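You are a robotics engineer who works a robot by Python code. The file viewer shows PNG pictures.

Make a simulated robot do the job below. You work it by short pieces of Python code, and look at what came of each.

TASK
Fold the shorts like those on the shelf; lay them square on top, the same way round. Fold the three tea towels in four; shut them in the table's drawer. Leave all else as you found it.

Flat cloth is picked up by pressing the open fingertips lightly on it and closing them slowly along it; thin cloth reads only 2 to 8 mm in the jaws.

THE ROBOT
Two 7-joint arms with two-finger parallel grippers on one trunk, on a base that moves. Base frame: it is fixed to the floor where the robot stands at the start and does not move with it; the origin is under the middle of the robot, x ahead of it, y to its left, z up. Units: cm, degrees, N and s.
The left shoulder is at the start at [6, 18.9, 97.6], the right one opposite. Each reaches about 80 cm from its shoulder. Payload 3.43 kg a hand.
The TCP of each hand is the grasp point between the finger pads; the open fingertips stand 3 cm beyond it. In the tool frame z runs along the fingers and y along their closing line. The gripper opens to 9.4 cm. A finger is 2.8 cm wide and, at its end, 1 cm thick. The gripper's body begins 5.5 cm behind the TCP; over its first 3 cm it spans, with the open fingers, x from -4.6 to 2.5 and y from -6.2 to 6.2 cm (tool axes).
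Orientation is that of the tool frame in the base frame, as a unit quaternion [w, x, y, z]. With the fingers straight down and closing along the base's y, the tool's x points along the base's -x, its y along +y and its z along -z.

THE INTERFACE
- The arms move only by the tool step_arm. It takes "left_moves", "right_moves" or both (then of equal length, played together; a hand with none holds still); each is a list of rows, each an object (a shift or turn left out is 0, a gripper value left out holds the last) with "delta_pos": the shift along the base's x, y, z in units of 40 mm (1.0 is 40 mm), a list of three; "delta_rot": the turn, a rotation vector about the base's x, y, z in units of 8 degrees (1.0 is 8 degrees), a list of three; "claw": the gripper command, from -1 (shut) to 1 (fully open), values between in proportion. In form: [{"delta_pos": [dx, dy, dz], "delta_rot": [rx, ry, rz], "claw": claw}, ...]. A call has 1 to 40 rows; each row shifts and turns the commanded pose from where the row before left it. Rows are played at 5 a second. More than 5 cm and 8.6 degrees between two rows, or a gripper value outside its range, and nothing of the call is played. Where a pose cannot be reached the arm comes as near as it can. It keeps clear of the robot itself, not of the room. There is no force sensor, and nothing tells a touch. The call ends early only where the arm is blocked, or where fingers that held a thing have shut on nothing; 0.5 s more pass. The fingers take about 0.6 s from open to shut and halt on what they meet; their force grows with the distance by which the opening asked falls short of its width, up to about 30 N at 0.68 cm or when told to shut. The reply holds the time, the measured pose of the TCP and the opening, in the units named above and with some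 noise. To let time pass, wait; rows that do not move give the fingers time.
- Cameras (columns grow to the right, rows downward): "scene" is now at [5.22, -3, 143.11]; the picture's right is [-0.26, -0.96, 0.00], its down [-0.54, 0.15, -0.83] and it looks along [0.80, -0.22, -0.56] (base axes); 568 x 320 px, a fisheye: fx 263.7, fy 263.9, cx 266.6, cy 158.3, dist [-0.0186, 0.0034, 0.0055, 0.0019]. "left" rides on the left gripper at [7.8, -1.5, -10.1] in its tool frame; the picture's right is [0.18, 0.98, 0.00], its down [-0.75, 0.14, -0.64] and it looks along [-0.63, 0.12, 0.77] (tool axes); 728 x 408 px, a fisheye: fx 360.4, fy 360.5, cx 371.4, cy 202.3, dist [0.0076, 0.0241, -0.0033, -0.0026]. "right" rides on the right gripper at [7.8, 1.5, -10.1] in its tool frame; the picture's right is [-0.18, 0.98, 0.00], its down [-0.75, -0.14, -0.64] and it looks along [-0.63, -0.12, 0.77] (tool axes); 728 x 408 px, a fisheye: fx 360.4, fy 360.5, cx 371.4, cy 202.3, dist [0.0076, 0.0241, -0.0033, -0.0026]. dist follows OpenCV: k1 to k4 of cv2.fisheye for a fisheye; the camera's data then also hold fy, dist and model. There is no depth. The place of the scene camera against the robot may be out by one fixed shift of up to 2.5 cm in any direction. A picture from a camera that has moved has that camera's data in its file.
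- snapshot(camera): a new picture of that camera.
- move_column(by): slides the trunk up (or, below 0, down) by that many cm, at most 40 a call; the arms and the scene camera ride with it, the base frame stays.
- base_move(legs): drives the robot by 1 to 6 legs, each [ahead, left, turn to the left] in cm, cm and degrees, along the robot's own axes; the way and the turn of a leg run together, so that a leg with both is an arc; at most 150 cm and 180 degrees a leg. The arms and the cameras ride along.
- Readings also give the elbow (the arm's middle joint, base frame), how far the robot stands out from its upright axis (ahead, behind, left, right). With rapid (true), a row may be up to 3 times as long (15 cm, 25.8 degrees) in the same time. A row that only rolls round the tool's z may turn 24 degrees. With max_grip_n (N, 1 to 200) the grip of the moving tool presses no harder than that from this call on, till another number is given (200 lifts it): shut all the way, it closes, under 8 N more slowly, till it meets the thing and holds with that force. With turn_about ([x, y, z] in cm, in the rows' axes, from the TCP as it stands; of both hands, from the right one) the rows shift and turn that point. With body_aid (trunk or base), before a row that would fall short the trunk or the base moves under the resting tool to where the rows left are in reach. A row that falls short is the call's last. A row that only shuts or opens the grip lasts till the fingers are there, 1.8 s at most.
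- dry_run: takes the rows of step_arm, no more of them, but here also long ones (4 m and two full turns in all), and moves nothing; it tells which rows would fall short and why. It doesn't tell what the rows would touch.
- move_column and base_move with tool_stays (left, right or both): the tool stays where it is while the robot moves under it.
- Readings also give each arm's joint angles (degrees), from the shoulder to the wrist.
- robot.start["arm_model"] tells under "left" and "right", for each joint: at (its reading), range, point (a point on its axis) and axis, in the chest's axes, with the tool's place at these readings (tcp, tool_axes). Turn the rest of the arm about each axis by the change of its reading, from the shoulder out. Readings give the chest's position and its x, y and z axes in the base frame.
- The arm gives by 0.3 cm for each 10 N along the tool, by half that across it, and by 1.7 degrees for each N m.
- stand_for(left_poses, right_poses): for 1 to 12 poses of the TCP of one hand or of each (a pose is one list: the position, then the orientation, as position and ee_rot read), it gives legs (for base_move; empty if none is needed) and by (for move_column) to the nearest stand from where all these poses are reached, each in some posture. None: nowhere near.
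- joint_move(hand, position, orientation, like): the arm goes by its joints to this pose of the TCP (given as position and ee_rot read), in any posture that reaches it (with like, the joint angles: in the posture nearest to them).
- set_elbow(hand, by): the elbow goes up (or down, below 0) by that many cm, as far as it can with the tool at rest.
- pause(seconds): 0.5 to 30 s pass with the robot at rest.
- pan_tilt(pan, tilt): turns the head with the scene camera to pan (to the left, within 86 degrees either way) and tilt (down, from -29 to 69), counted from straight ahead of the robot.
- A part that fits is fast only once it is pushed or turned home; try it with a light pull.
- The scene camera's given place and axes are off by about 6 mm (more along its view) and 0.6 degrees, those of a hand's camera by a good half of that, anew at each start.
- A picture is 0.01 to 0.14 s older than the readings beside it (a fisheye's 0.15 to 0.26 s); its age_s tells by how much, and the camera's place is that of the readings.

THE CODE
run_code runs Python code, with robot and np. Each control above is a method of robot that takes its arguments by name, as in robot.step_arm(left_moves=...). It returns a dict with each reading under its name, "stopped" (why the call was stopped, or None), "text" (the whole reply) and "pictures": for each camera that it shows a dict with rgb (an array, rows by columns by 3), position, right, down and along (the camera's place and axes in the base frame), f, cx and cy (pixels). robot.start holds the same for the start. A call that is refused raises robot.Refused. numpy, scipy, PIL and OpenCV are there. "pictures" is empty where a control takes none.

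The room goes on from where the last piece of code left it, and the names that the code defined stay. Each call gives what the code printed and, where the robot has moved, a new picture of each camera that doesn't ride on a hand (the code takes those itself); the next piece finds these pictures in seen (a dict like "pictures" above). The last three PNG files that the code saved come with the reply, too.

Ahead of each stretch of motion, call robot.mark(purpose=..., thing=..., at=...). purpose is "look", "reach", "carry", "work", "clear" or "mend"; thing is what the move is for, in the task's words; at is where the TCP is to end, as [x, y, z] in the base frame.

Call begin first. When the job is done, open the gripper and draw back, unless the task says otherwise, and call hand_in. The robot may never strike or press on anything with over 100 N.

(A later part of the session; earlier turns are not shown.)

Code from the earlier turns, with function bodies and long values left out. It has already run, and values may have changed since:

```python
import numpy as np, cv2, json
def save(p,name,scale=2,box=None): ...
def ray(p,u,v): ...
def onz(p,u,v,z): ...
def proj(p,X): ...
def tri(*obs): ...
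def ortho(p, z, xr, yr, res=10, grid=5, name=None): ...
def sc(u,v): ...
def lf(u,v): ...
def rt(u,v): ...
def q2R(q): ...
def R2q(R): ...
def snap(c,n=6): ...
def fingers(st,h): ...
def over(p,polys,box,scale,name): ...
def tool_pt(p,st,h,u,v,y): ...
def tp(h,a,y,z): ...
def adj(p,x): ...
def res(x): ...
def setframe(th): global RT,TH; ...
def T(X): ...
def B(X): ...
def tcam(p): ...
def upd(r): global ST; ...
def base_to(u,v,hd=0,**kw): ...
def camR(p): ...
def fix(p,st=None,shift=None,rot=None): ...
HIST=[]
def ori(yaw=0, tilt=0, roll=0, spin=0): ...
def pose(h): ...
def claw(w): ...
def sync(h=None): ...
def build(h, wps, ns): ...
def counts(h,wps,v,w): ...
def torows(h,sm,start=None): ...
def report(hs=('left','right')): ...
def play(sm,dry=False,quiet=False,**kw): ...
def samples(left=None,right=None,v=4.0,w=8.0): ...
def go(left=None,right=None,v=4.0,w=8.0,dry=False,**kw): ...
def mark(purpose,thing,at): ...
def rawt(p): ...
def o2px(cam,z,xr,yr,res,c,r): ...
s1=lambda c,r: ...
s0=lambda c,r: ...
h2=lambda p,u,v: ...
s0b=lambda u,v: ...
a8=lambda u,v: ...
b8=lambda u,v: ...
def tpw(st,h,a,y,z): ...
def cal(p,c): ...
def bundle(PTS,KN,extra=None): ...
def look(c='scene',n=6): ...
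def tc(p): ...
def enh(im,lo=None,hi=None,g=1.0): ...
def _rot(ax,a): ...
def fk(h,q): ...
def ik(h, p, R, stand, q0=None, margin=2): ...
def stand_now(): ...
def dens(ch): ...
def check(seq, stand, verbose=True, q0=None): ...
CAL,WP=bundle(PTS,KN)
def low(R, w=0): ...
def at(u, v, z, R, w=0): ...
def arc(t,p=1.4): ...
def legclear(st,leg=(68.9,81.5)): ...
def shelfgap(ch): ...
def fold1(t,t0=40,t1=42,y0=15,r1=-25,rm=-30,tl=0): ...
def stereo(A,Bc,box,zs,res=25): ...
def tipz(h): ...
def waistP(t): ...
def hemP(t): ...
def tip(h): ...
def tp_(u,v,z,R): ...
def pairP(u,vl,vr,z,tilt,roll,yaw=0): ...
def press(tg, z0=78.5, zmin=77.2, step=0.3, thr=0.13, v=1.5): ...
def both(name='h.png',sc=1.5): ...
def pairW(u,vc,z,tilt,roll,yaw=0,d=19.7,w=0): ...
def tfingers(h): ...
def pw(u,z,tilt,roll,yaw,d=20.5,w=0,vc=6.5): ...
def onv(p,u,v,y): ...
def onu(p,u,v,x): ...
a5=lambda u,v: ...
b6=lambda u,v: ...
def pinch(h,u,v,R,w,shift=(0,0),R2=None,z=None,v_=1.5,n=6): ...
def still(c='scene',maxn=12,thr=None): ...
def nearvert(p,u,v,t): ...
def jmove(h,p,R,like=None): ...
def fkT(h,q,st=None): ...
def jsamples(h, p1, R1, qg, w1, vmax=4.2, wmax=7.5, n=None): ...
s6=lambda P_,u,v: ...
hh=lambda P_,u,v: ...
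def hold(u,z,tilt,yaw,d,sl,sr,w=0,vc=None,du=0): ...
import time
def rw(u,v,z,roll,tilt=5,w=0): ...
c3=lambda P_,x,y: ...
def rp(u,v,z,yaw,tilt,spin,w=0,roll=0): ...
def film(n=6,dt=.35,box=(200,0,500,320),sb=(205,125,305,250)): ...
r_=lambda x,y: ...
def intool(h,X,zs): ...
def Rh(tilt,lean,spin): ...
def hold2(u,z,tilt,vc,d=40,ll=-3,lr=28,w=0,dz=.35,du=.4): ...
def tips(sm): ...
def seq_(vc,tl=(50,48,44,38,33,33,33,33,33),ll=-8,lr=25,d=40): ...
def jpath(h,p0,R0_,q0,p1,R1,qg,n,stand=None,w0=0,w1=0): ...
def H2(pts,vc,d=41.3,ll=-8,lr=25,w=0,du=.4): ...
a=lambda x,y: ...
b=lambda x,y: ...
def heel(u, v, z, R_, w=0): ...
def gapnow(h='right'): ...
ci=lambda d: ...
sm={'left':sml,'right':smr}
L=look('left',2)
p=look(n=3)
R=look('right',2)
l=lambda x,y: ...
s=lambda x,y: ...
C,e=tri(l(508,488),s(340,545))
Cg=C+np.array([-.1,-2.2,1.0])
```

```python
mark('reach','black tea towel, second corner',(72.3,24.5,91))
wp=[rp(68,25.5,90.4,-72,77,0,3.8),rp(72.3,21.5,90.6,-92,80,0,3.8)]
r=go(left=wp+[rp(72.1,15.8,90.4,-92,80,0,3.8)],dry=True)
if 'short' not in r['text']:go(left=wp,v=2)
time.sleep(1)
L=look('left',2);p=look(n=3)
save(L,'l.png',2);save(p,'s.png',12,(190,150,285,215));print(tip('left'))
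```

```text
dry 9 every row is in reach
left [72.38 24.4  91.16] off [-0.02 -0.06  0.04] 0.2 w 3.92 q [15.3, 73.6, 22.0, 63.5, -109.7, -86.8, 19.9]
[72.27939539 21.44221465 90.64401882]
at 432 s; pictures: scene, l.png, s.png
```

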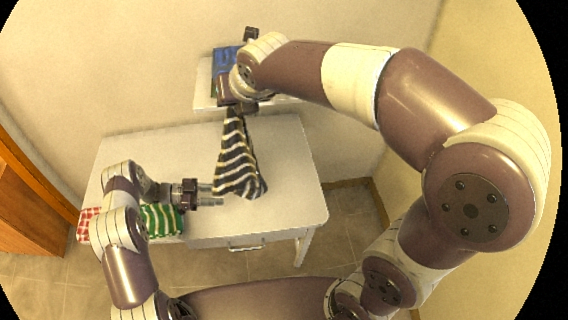

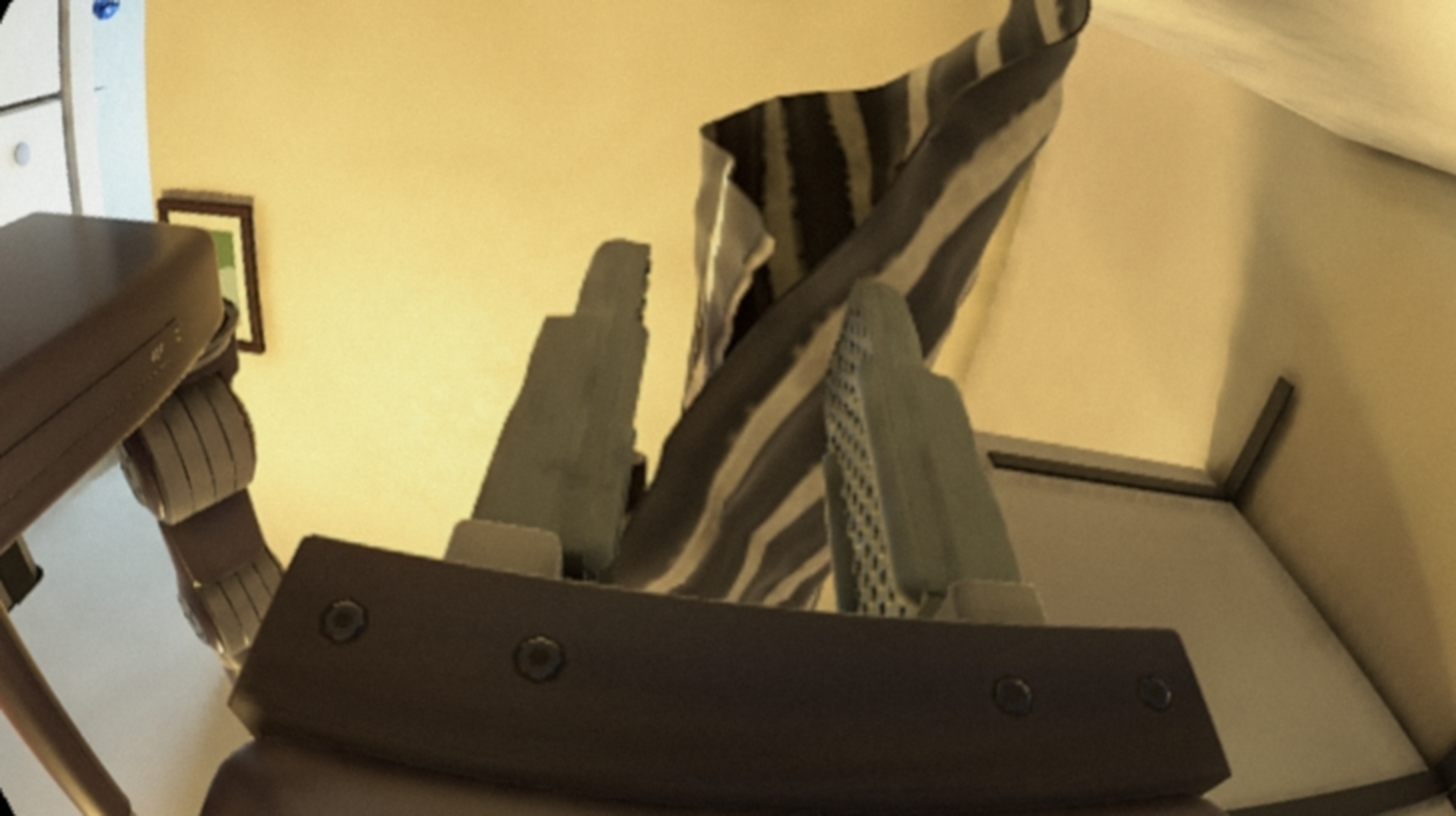

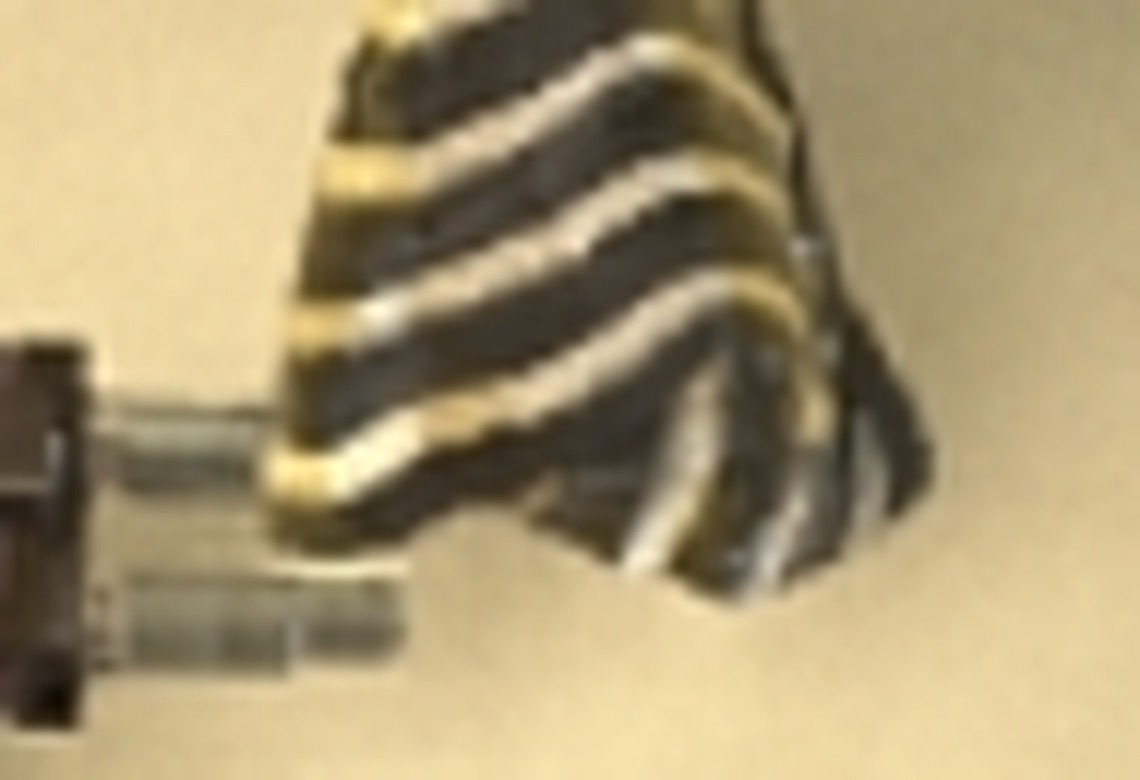

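```python
Ls=[h for h in HIST if h['cam']=='left']
Lp=tcam(cal(Ls[-2],CAL));print(Lp['position'],L['position'])
lp=lambda x,y:(Lp,260+x/4-.375,y/4-.375)
def curve(pts,n=200):
    pts=np.array(pts,float);t=np.r_[0,np.cumsum(np.linalg.norm(np.diff(pts,axis=0),axis=1))];ts=np.linspace(0,t[-1],n);return np.c_[np.interp(ts,t,pts[:,0]),np.interp(ts,t,pts[:,1])]
cp=curve([(750,230),(685,290),(660,400),(603,530),(595,700),(555,790),(520,900),(470,1040)],80)
for pt in((1075,40),(990,85),(920,150),(860,228),(790,290),(720,370),(680,430),(640,510)):
    best=min(((tri(hh(L,*pt),lp(*c))) for c in cp),key=lambda x:x[1][0]);print(pt,best)
C,e=tri(hh(L,772,243),lp(508,488));print('corner',C,e);P,Rl_=pose('left');print(Rl_.inv().apply(C-P))
```

```text
[50.5837126  33.36226046 86.69976611] [71.34184702 34.82427446 84.84790949]
(1075, 40) (array([78.5 , 18.78, 83.49]), [0.22, 0.22])
(990, 85) (array([76.72, 18.97, 84.84]), [0.04, 0.04])
(920, 150) (array([75.5 , 19.17, 86.71]), [0.01, 0.01])
(860, 228) (array([74.56, 19.44, 88.65]), [0.03, 0.03])
(790, 290) (array([73.31, 19.8 , 90.32]), [0.02, 0.02])
(720, 370) (array([72.07, 20.89, 92.04]), [0.02, 0.02])
(680, 430) (array([71.42, 21.27, 93.45]), [0.01, 0.01])
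(640, 510) (array([70.78, 21.25, 95.9 ]), [0.03, 0.03])
corner [72.86 17.84 89.84] [0.06, 0.06]
[0.17459075 0.7087772  6.66423953]
at 432 s; pictures: none, as the robot has not moved
```

```python
mark('work','black tea towel, open the hanging fold',(60,11,127))
wl=[rp(71,27,90,-88,78,0,3.6),rp(69,29,88.5,-85,75,0,3.6),rp(63.5,28,87.5,-80,73,0,3.6)]
wr=[rp(72,14,128,20,42,-168),rp(71.5,13.7,124,20,42,-168),rp(62,11.5,125.3,18,42,-168)]
r=go(left=wl,right=wr,dry=True);check({'left':wl,'right':wr},stand_now())
```

```text
dry 7 every row is in reach
0 l e0.0 [23, 72, 23, 66, -114, -85, 18] r e0.0 [-27, 7, -16, 119, -10, 29, -154] gap 35
1 l e0.0 [27, 70, 26, 69, -115, -81, 14] r e0.0 [-27, 6, -13, 125, -13, 20, -150] gap 36
2 l e0.0 [31, 62, 36, 81, -111, -73, 1] r e0.0 [-35, -10, -14, 140, -26, 27, -132] gap 34
at 432 s; pictures: scene
```

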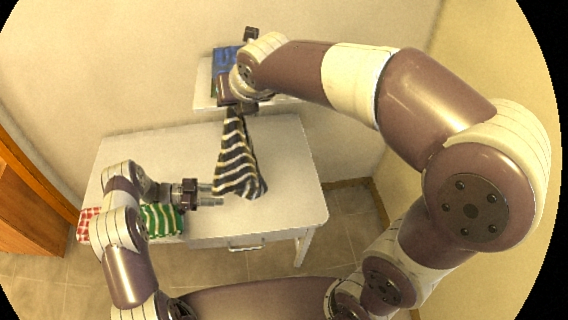

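```python
wl=[rp(71,27,90.5,-88,77,0,3.6),rp(69,28,89.7,-85,74,0,3.6),rp(63,27,88.5,-80,72,0,3.6)]
go(left=wl,right=wr,v=1.3)
time.sleep(2)
L=look('left',2);p=look(n=3);R=look('right',2)
save(L,'l.png',2);save(p,'s.png',9,(190,140,300,250));save(R,'r.png',4,(280,40,560,270));print(tip('left'))
```

```text
left [62.47 29.76 89.39] off [-0.04 -0.05 -0.04] 0.4 w 3.6 q [29.5, 58.0, 37.2, 85.0, -109.5, -71.8, 0.0]
right [ 60.06  10.91 127.43] off [-0.03  0.03 -0.1 ] 0.2 w 0.21 q [-35.6, -11.4, -12.7, 138.9, -26.8, 26.9, -130.3]
[62.95278706 26.94929853 88.45684727]
at 438 s; pictures: scene, l.png, s.png, r.png
```

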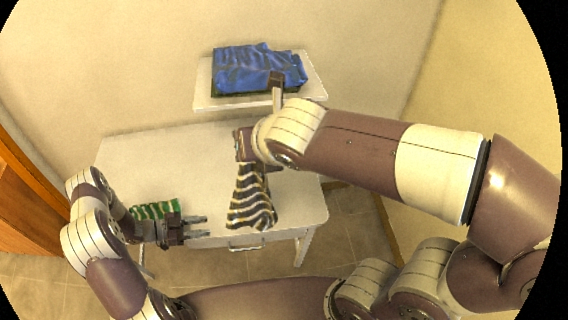

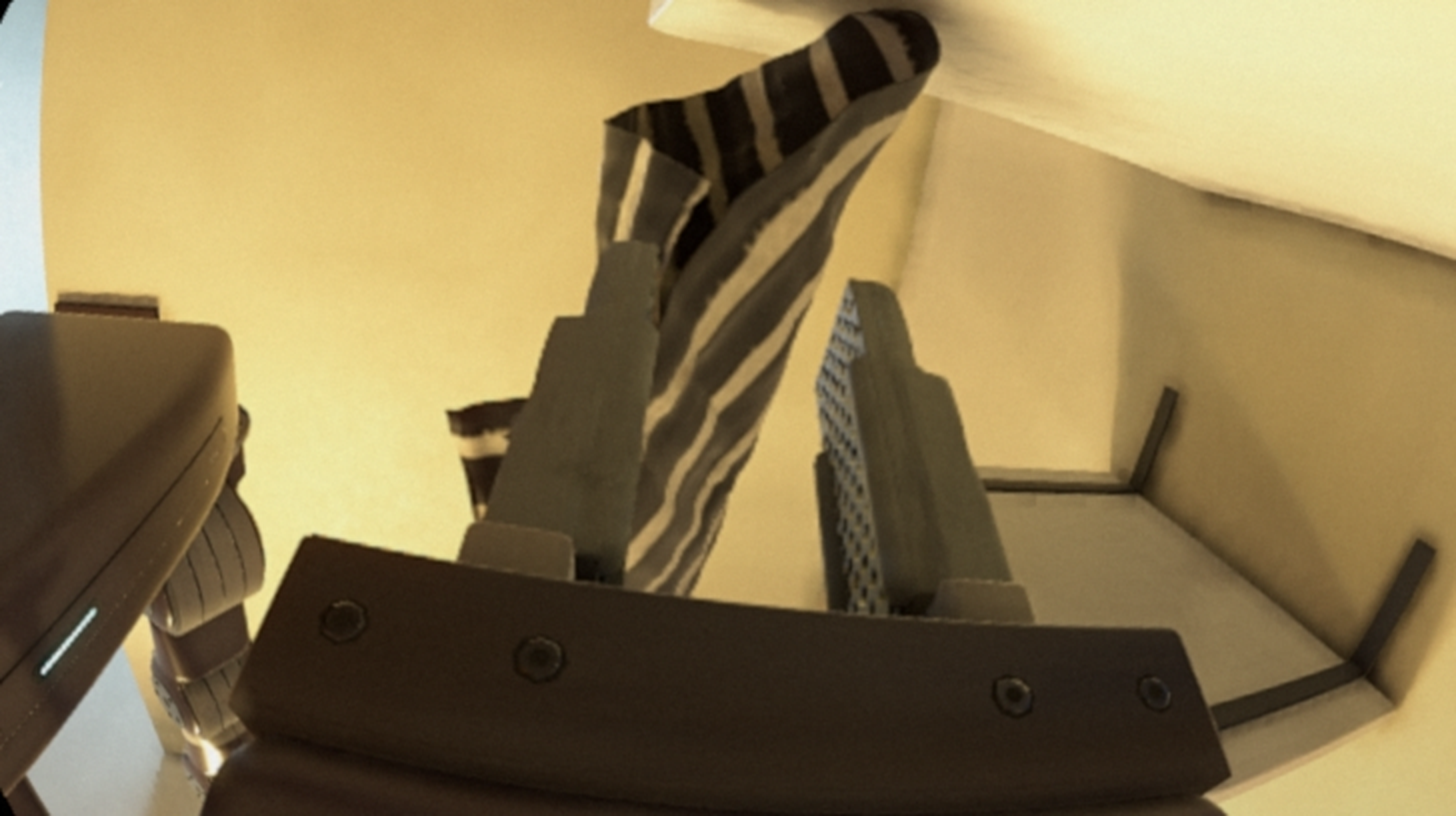

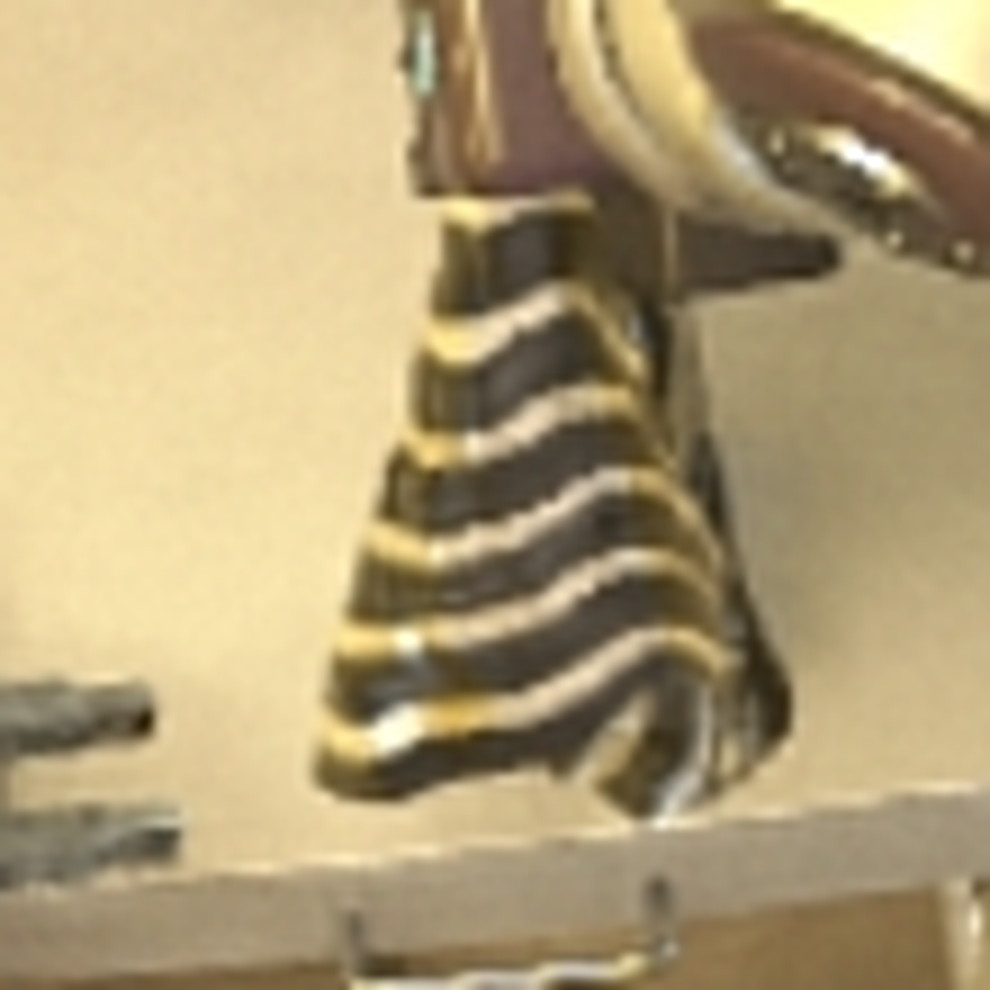

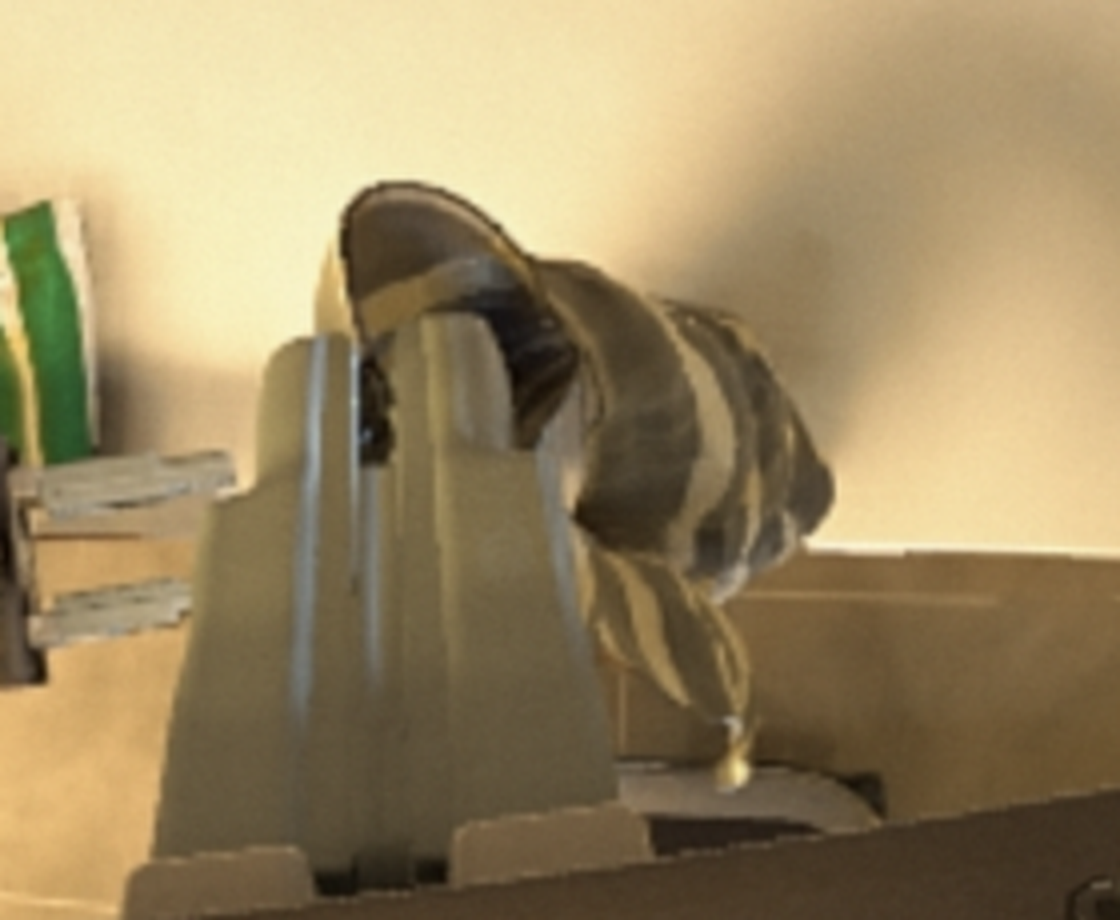

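```python
save(L,'l.png',5,(280,0,490,220));save(p,'s.png',16,(220,195,285,240))
s=lambda x,y:(p,190+x/9-.44,140+y/9-.44)
for c in((575,778),(560,775),(590,790)):print('corner',tri(hh(L,710,182),s(*c)))
print('stripe',tri(hh(L,645,143),s(675,812)))
cs=curve([(320,700),(312,780),(370,802),(440,780),(550,765),(640,680)],80)
for pt in((925,72),(850,103),(800,150),(740,195),(700,245),(665,300)):
    rs=sorted(((tri(hh(L,*pt),s(*c)),tuple(c.round())) for c in cs),key=lambda x:x[0][1][0]);print(pt,rs[0],[onv(*hh(L,*pt),v).round(1).tolist() for v in(15,18)])
```

```text
corner (array([63.47, 12.81, 86.41]), [1.3, 1.3])
corner (array([63.5 , 13.29, 86.42]), [1.17, 1.17])
corner (array([63.27, 12.4 , 86.33]), [1.59, 1.59])
stripe (array([61.52,  9.29, 85.65]), [0.84, 0.84])
(925, 72) ((array([68.25, 21.8 , 82.02]), [0.01, 0.01]), (np.float64(319.0), np.float64(706.0))) [[71.5, 15.0, 81.1], [70.1, 18.0, 81.5]]
(850, 103) ((array([66.2 , 21.88, 83.4 ]), [0.04, 0.04]), (np.float64(316.0), np.float64(740.0))) [[68.8, 15.0, 82.9], [67.7, 18.0, 83.2]]
(800, 150) ((array([65.18, 21.73, 84.96]), [0.0, 0.0]), (np.float64(315.0), np.float64(745.0))) [[67.3, 15.0, 85.1], [66.4, 18.0, 85.0]]
(740, 195) ((array([63.8 , 21.67, 86.45]), [0.0, 0.0]), (np.float64(314.0), np.float64(762.0))) [[65.4, 15.0, 87.1], [64.7, 18.0, 86.8]]
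(700, 245) ((array([63.04, 21.48, 88.  ]), [0.04, 0.04]), (np.float64(314.0), np.float64(762.0))) [[64.3, 15.0, 89.1], [63.7, 18.0, 88.6]]
(665, 300) ((array([62.32, 21.31, 89.67]), [0.01, 0.01]), (np.float64(314.0), np.float64(762.0))) [[63.3, 15.0, 91.3], [62.9, 18.0, 90.5]]
at 438 s; pictures: l.png, s.png
```

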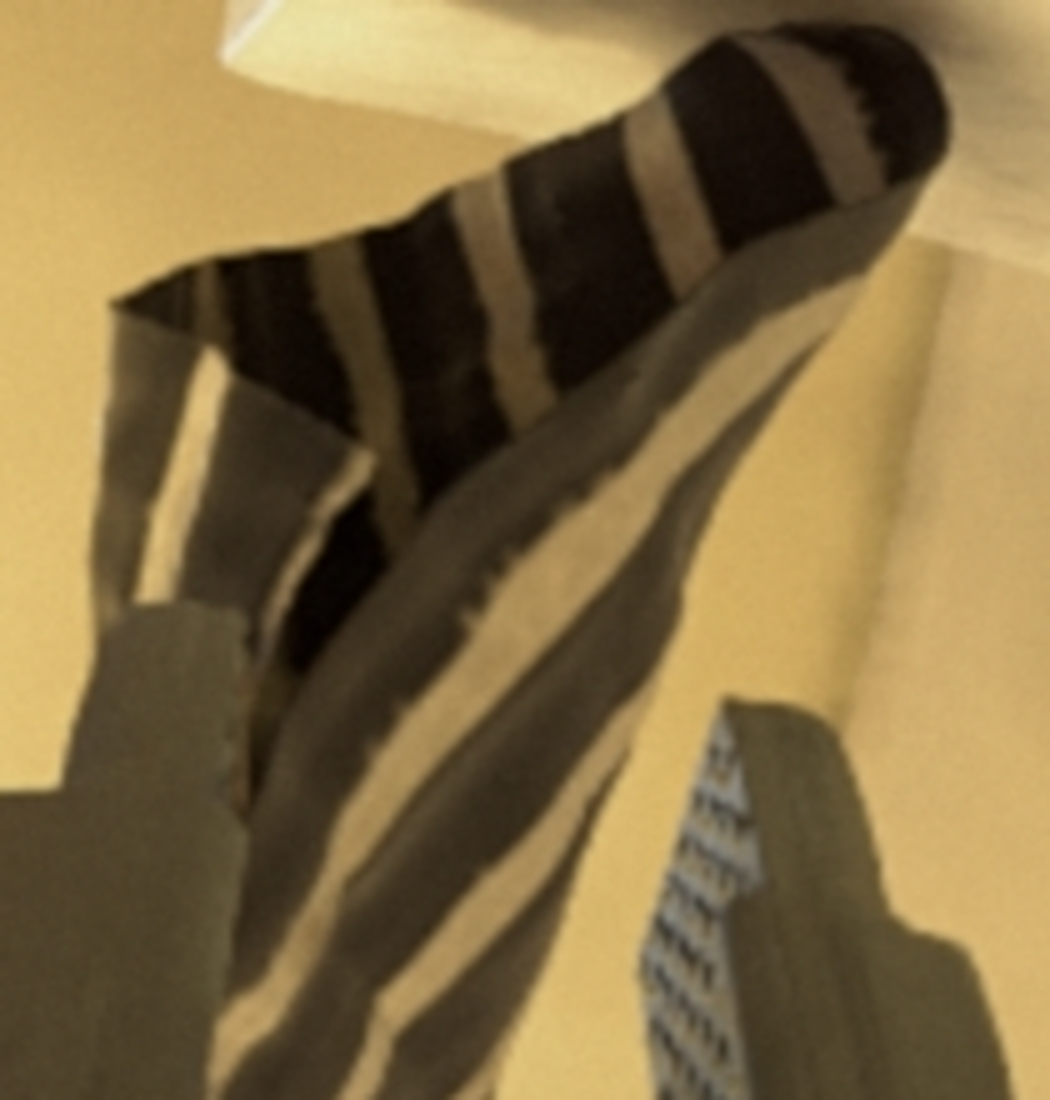

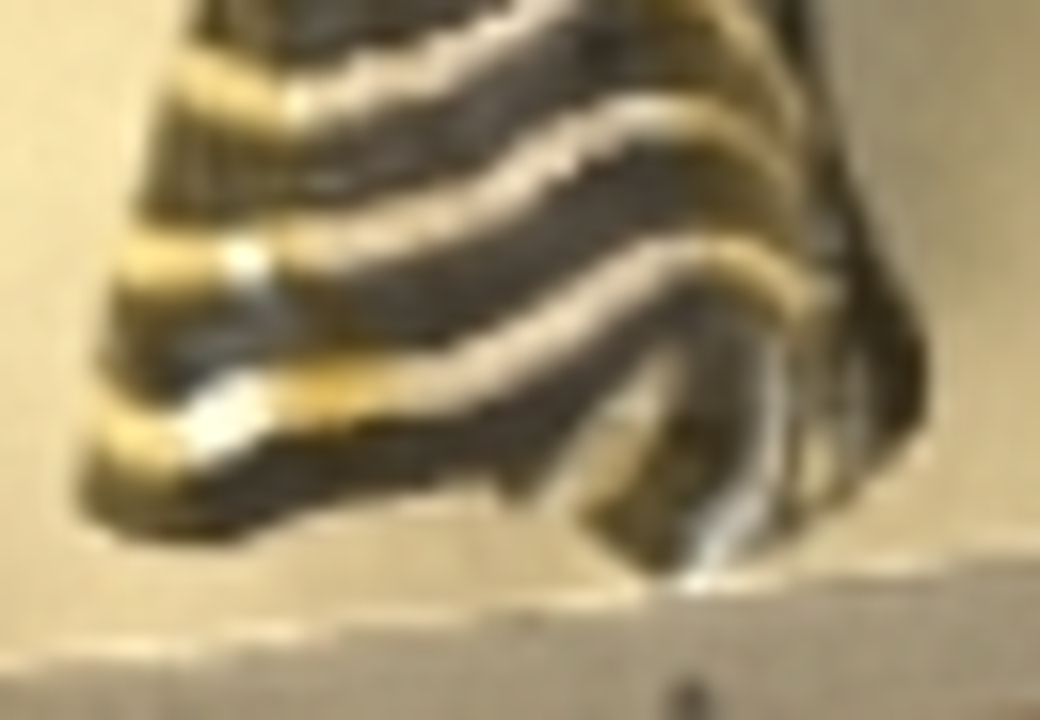

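```python
s=lambda x,y:(p,220+x/16-.47,195+y/16-.47)
print(tri(hh(L,645,143),s(553,503)),tri(hh(L,606,124),s(680,582)))
Lq=L
mark('reach','black tea towel, second corner',(59.5,21,87))
wp=[rp(60.6,20.3,86.3,-58,84,0,2.8)]
r=go(left=wp+[rp(64.3,13.5,86.3,-58,84,0,2.8)],dry=True)
if 'short' not in r['text']:go(left=wp,v=1.6)
time.sleep(1)
L=look('left',3);p=look(n=3);R=look('right',2)
save(L,'l.png',2);save(p,'s.png',9,(190,140,300,250));print(tip('left'))
```

```text
(array([62.13, 12.32, 85.91]), [0.14, 0.14]) (array([60.48, 10.05, 85.37]), [0.02, 0.02])
dry 6 every row is in reach
left [58.99 22.78 86.58] off [-0.03 -0.05 -0.03] 0.1 w 2.9 q [22.1, 67.2, 51.8, 86.0, -78.5, -88.6, -24.7]
[60.56543654 20.25322968 86.26025772]
at 440 s; pictures: scene, l.png, s.png
```

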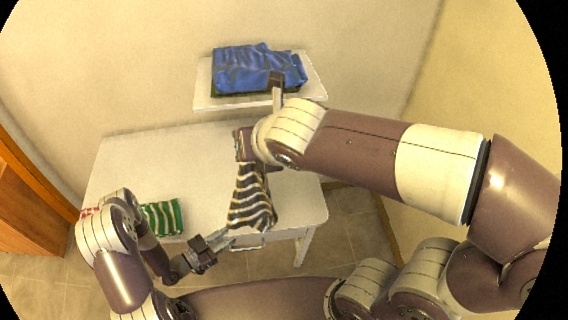

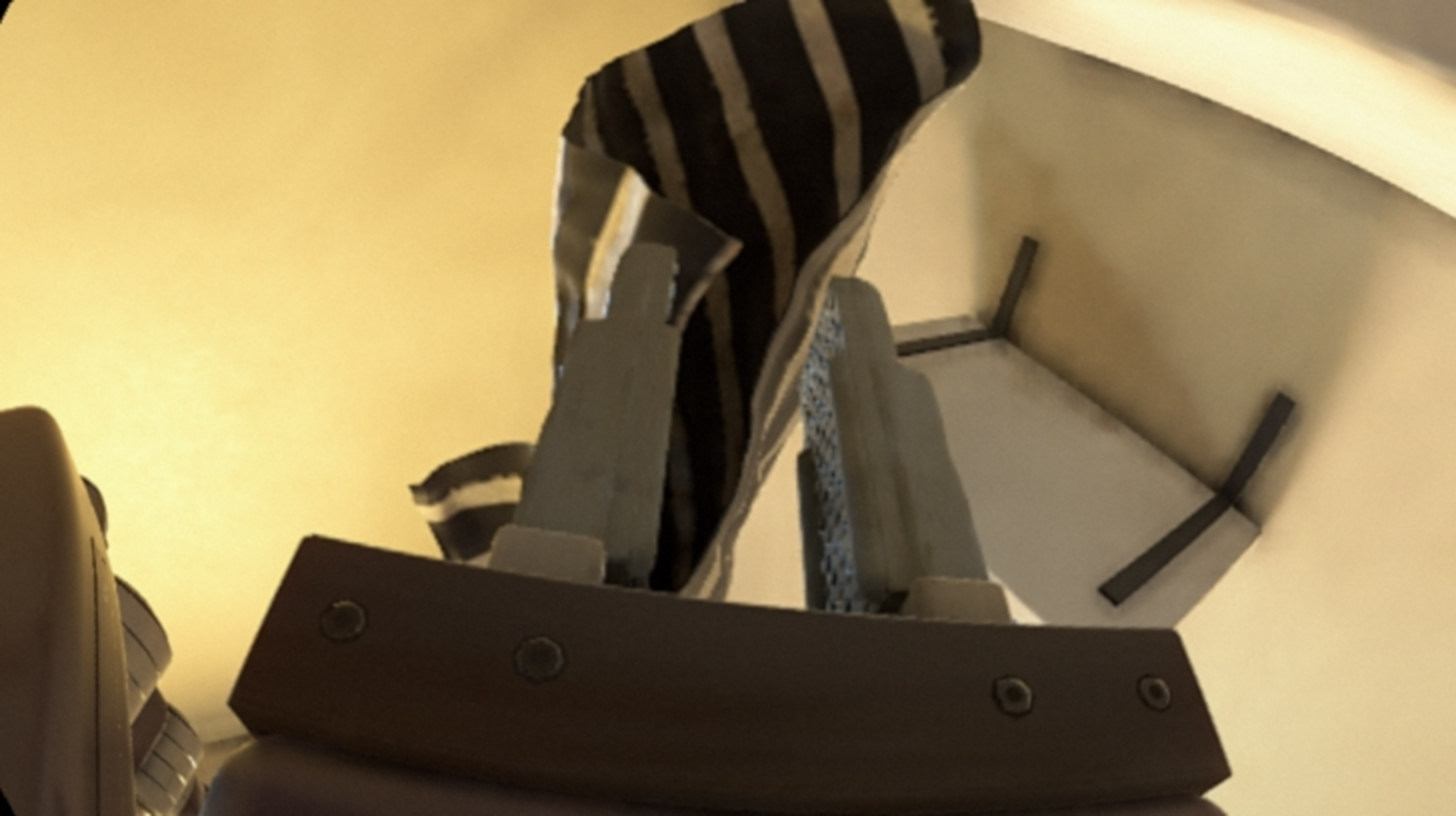

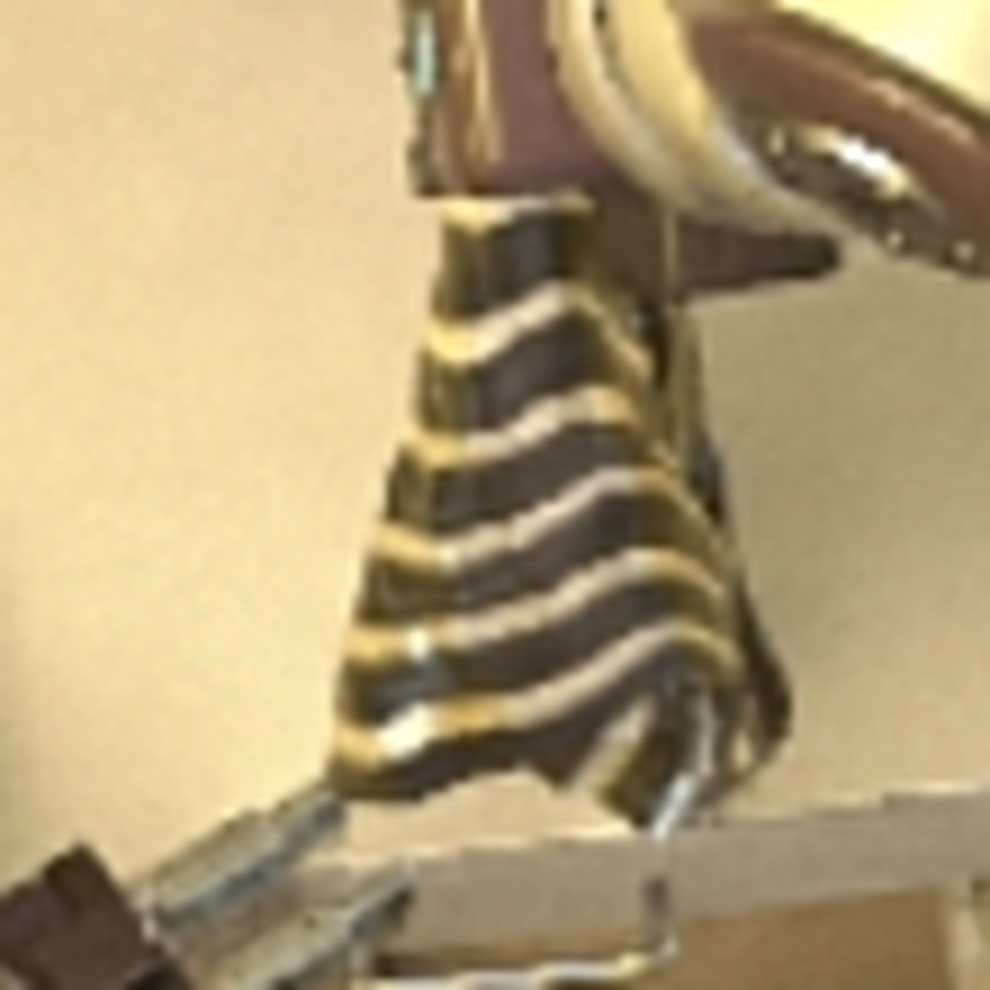

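```python
P,Rl_=pose('left');tl_=lambda X:Rl_.inv().apply(X-P).round(2)
C,e=tri(hh(L,743,243),hh(Lq,710,182));print('corner',C,e,tl_(C))
S1,e=tri(hh(L,637,173),hh(Lq,645,143));print('stripe',S1,e,tl_(S1))
cq=curve([(935,62),(850,103),(800,150),(740,195),(700,245),(665,300),(640,400)],80)
for pt in((940,92),(900,135),(870,185),(825,240),(790,300),(765,370)):
    X,e=min((tri(hh(L,*pt),hh(Lq,*c)) for c in cq),key=lambda x:x[1][0]);print(pt,X,e,tl_(X))
```

```text
corner [64.16 15.11 86.86] [0.12, 0.12] [-1.26  0.33  9.17]
stripe [62.04 12.05 85.85] [0.01, 0.01] [-0.42 -3.09 10.74]
(940, 92) [70.14 15.39 81.85] [0.0, 0.0] [ 3.41  5.55 12.61]
(900, 135) [68.33 15.91 83.24] [0.02, 0.02] [ 2.18  4.29 11.07]
(870, 185) [67.14 16.41 84.66] [0.04, 0.04] [0.88 3.54 9.87]
(825, 240) [65.68 16.7  86.21] [0.04, 0.04] [-0.56  2.46  8.69]
(790, 300) [64.4  17.27 87.71] [0.01, 0.01] [-1.93  1.68  7.38]
(765, 370) [63.38 18.08 89.3 ] [0.03, 0.03] [-3.38  1.24  5.99]
at 440 s; pictures: none, as the robot has not moved
```

```python
wl=[rp(62,23,87,-75,84,0,3.4),rp(66.5,23.5,88.6,-105,86,0,3.4)]
wr=[rp(62.5,11.5,128.5,18,42,-168),rp(63.5,11.5,132.3,18,43,-168)]
r=go(left=wl,right=wr,dry=True);check({'left':wl+[rp(64.5,13.5,89.5,-108,88,0,3.4)],'right':wr+wr[-1:]},stand_now())
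if 'short' not in r['text']:go(left=wl,right=wr,v=1.0,w=5)
time.sleep(3)
F=film(4,.5,box=(250,0,560,320),sb=(200,140,300,245))
L=look('left',2);p=look(n=2);save(L,'l.png',2);save(p,'s.png',9,(190,140,300,250));print(tip('left'))
```

```text
dry 7 every row is in reach
0 l e0.0 [27, 68, 41, 79, -101, -82, -8] r e0.0 [-34, -11, -15, 133, -20, 33, -139] gap 34
1 l e0.0 [17, 84, 20, 55, -122, -98, 18] r e0.0 [-33, -9, -17, 127, -16, 39, -144] gap 33
2 l e0.0 [4, 79, 24, 61, -112, -94, 15] r e0.0 [-33, -9, -17, 127, -16, 39, -144] gap 28
left [67.24 26.33 88.8 ] off [-0.04 -0.06 -0.01] 0.4 w 3.5 q [17.3, 82.8, 20.8, 54.9, -122.1, -97.4, 18.4]
right [ 61.53  10.92 134.32] off [-0.02  0.05 -0.17] 0.3 w 0.21 q [-33.4, -9.9, -16.7, 126.8, -16.8, 39.2, -143.2]
[66.44925352 23.43958386 88.58161827]
at 445 s; pictures: scene, m.png, l.png, s.png
```

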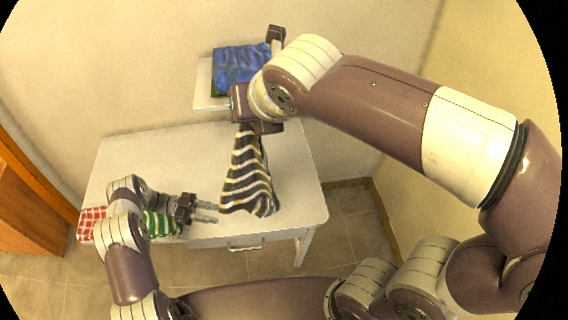

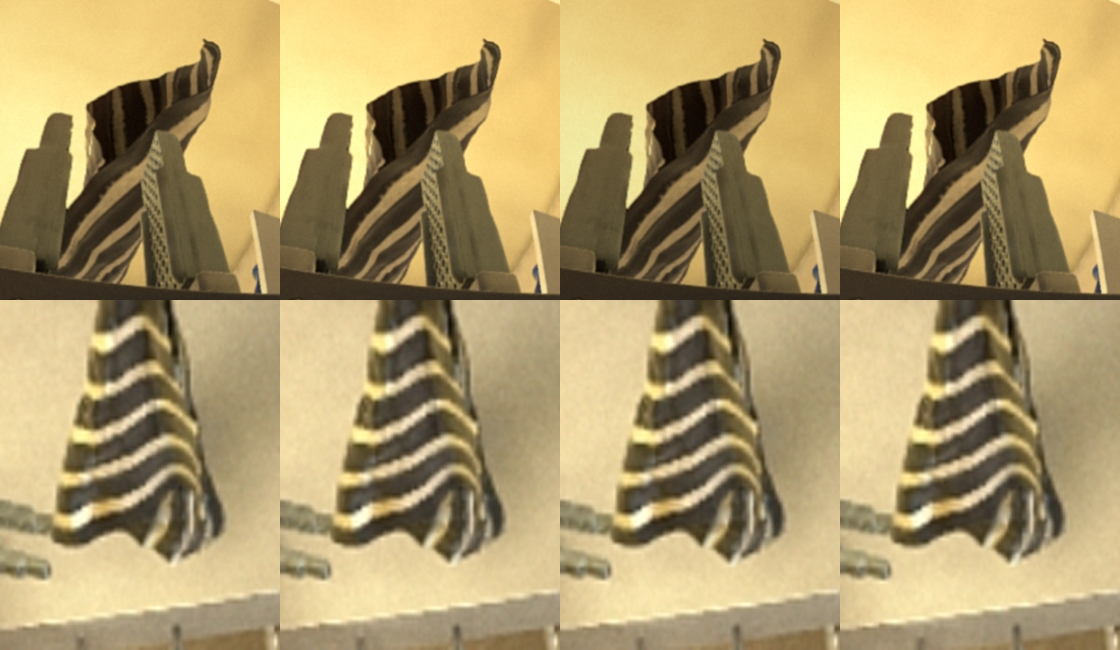

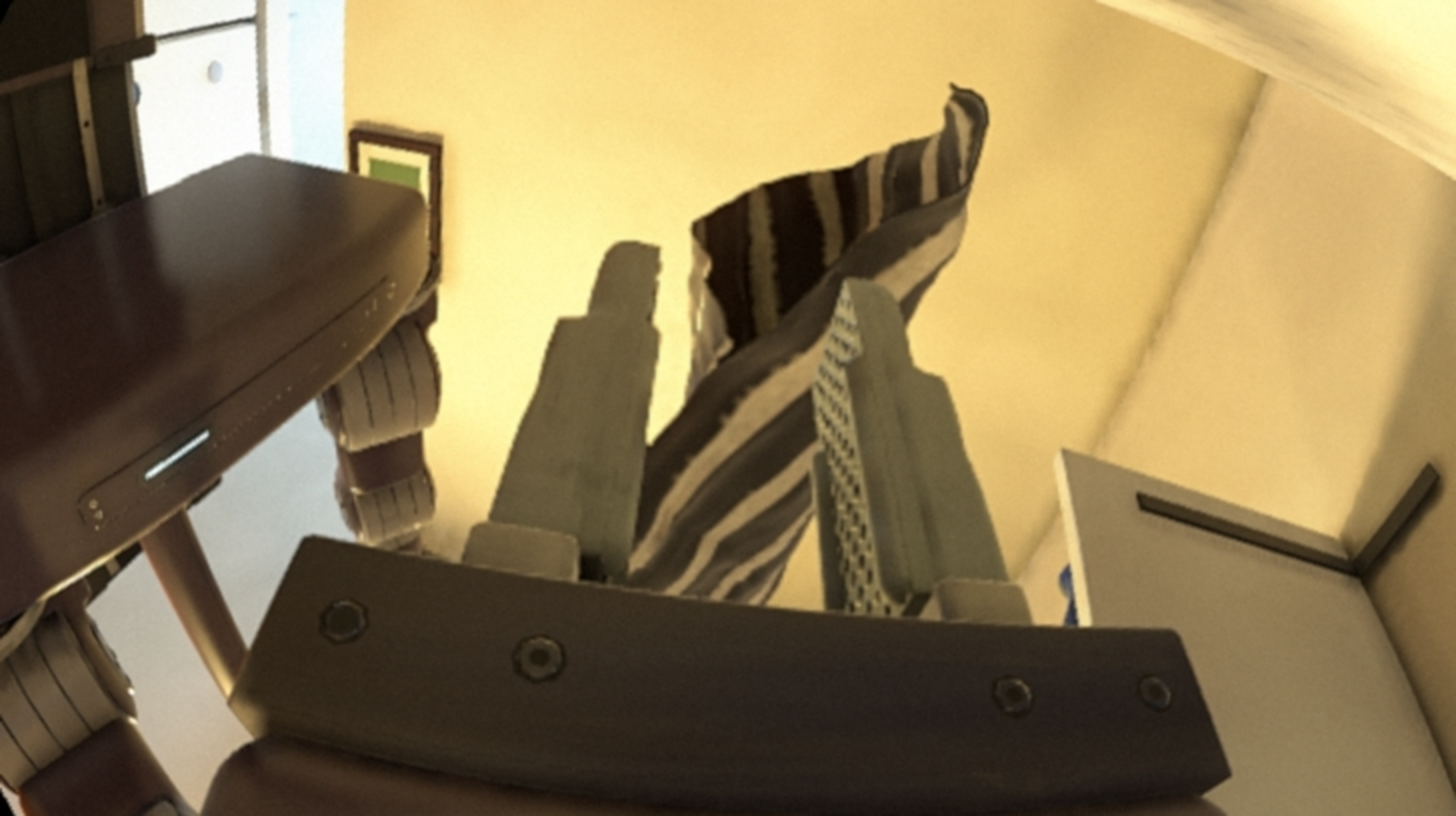

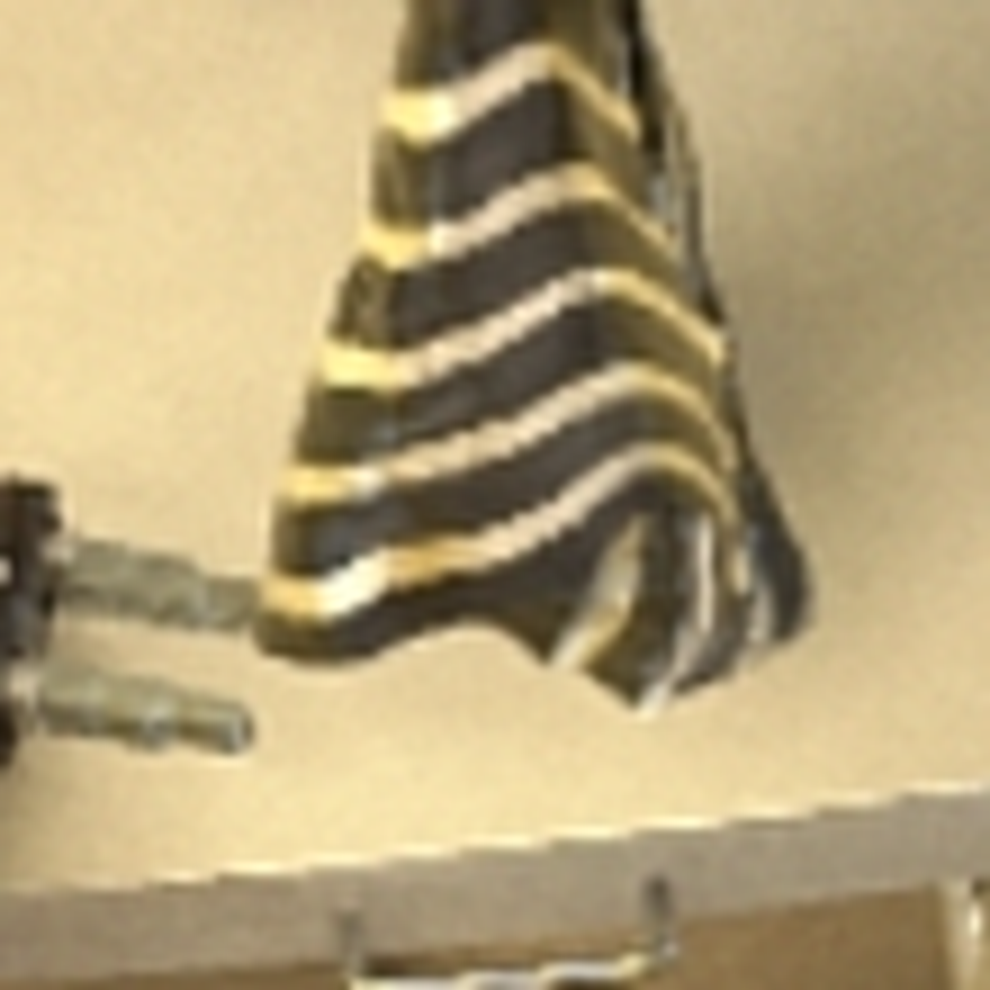

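```python
import inspect
print(report())
ps=look('scene'); pl=look('left')
save(ps,'s.png',2); save(pl,'l.png',2)
```

```text
left [67.24 26.33 88.8 ] off [-0.04 -0.06 -0.01] 0.4 w 3.5 q [17.3, 82.8, 20.8, 54.9, -122.1, -97.4, 18.4]
right [ 61.53  10.92 134.32] off [-0.02  0.05 -0.17] 0.3 w 0.21 q [-33.4, -9.9, -16.7, 126.8, -16.8, 39.2, -143.2]
None
<lambda> (P_, u, v)
at 445 s; pictures: s.png, l.png
```

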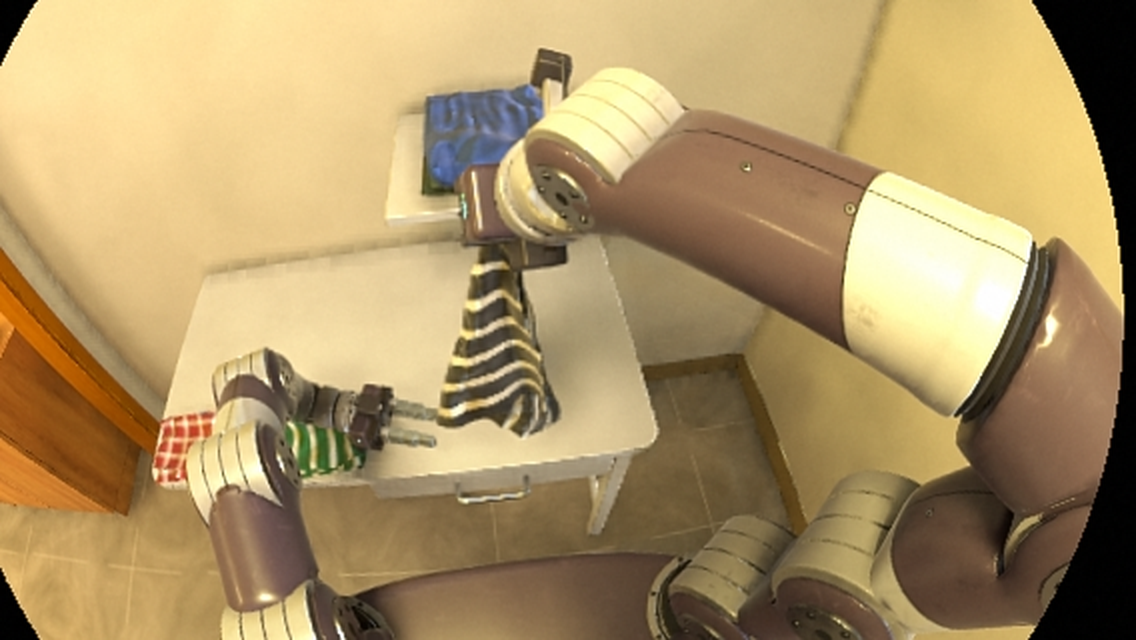

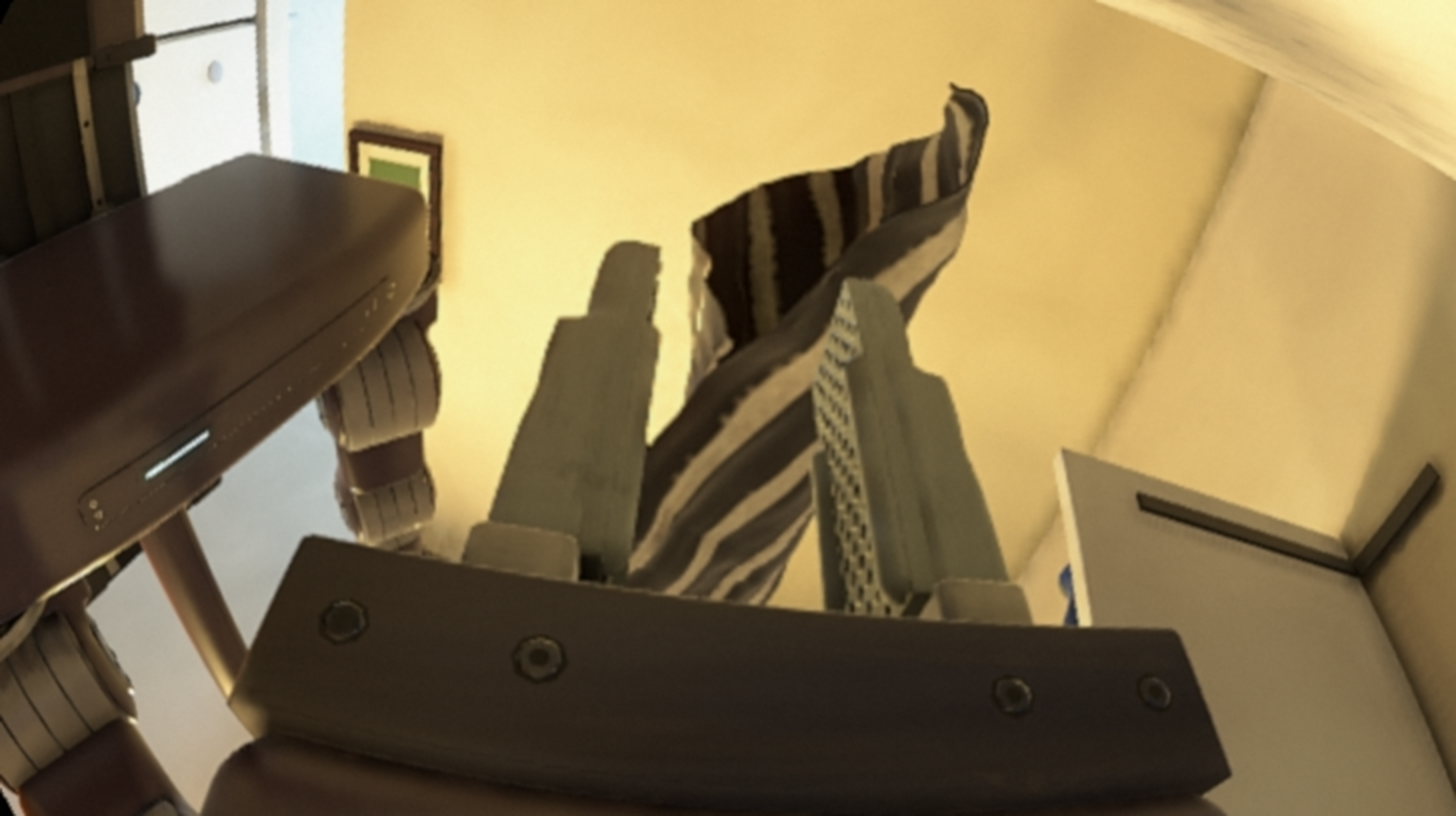

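```python
save(ps,'s.png',9,(200,150,300,230)); save(pl,'l.png',6,(300,20,520,240))
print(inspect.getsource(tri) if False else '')
for X in [(65.3,15.3,93.7),(66.3,17.2,93.7),(64.5,13,89.5)]:
    try:
        print(X, np.round(proj(ps,B(np.array(X))),1), np.round(proj(pl,B(np.array(X))),1), np.round(proj(ps,np.array(X)),1))
    except Exception as e: print(e)
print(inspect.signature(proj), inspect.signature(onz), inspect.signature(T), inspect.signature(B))
```

```text
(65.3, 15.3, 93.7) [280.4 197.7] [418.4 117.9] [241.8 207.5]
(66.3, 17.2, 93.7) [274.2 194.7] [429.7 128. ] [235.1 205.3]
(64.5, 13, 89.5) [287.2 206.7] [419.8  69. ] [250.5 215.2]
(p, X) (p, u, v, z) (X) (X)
at 445 s; pictures: s.png, l.png
```

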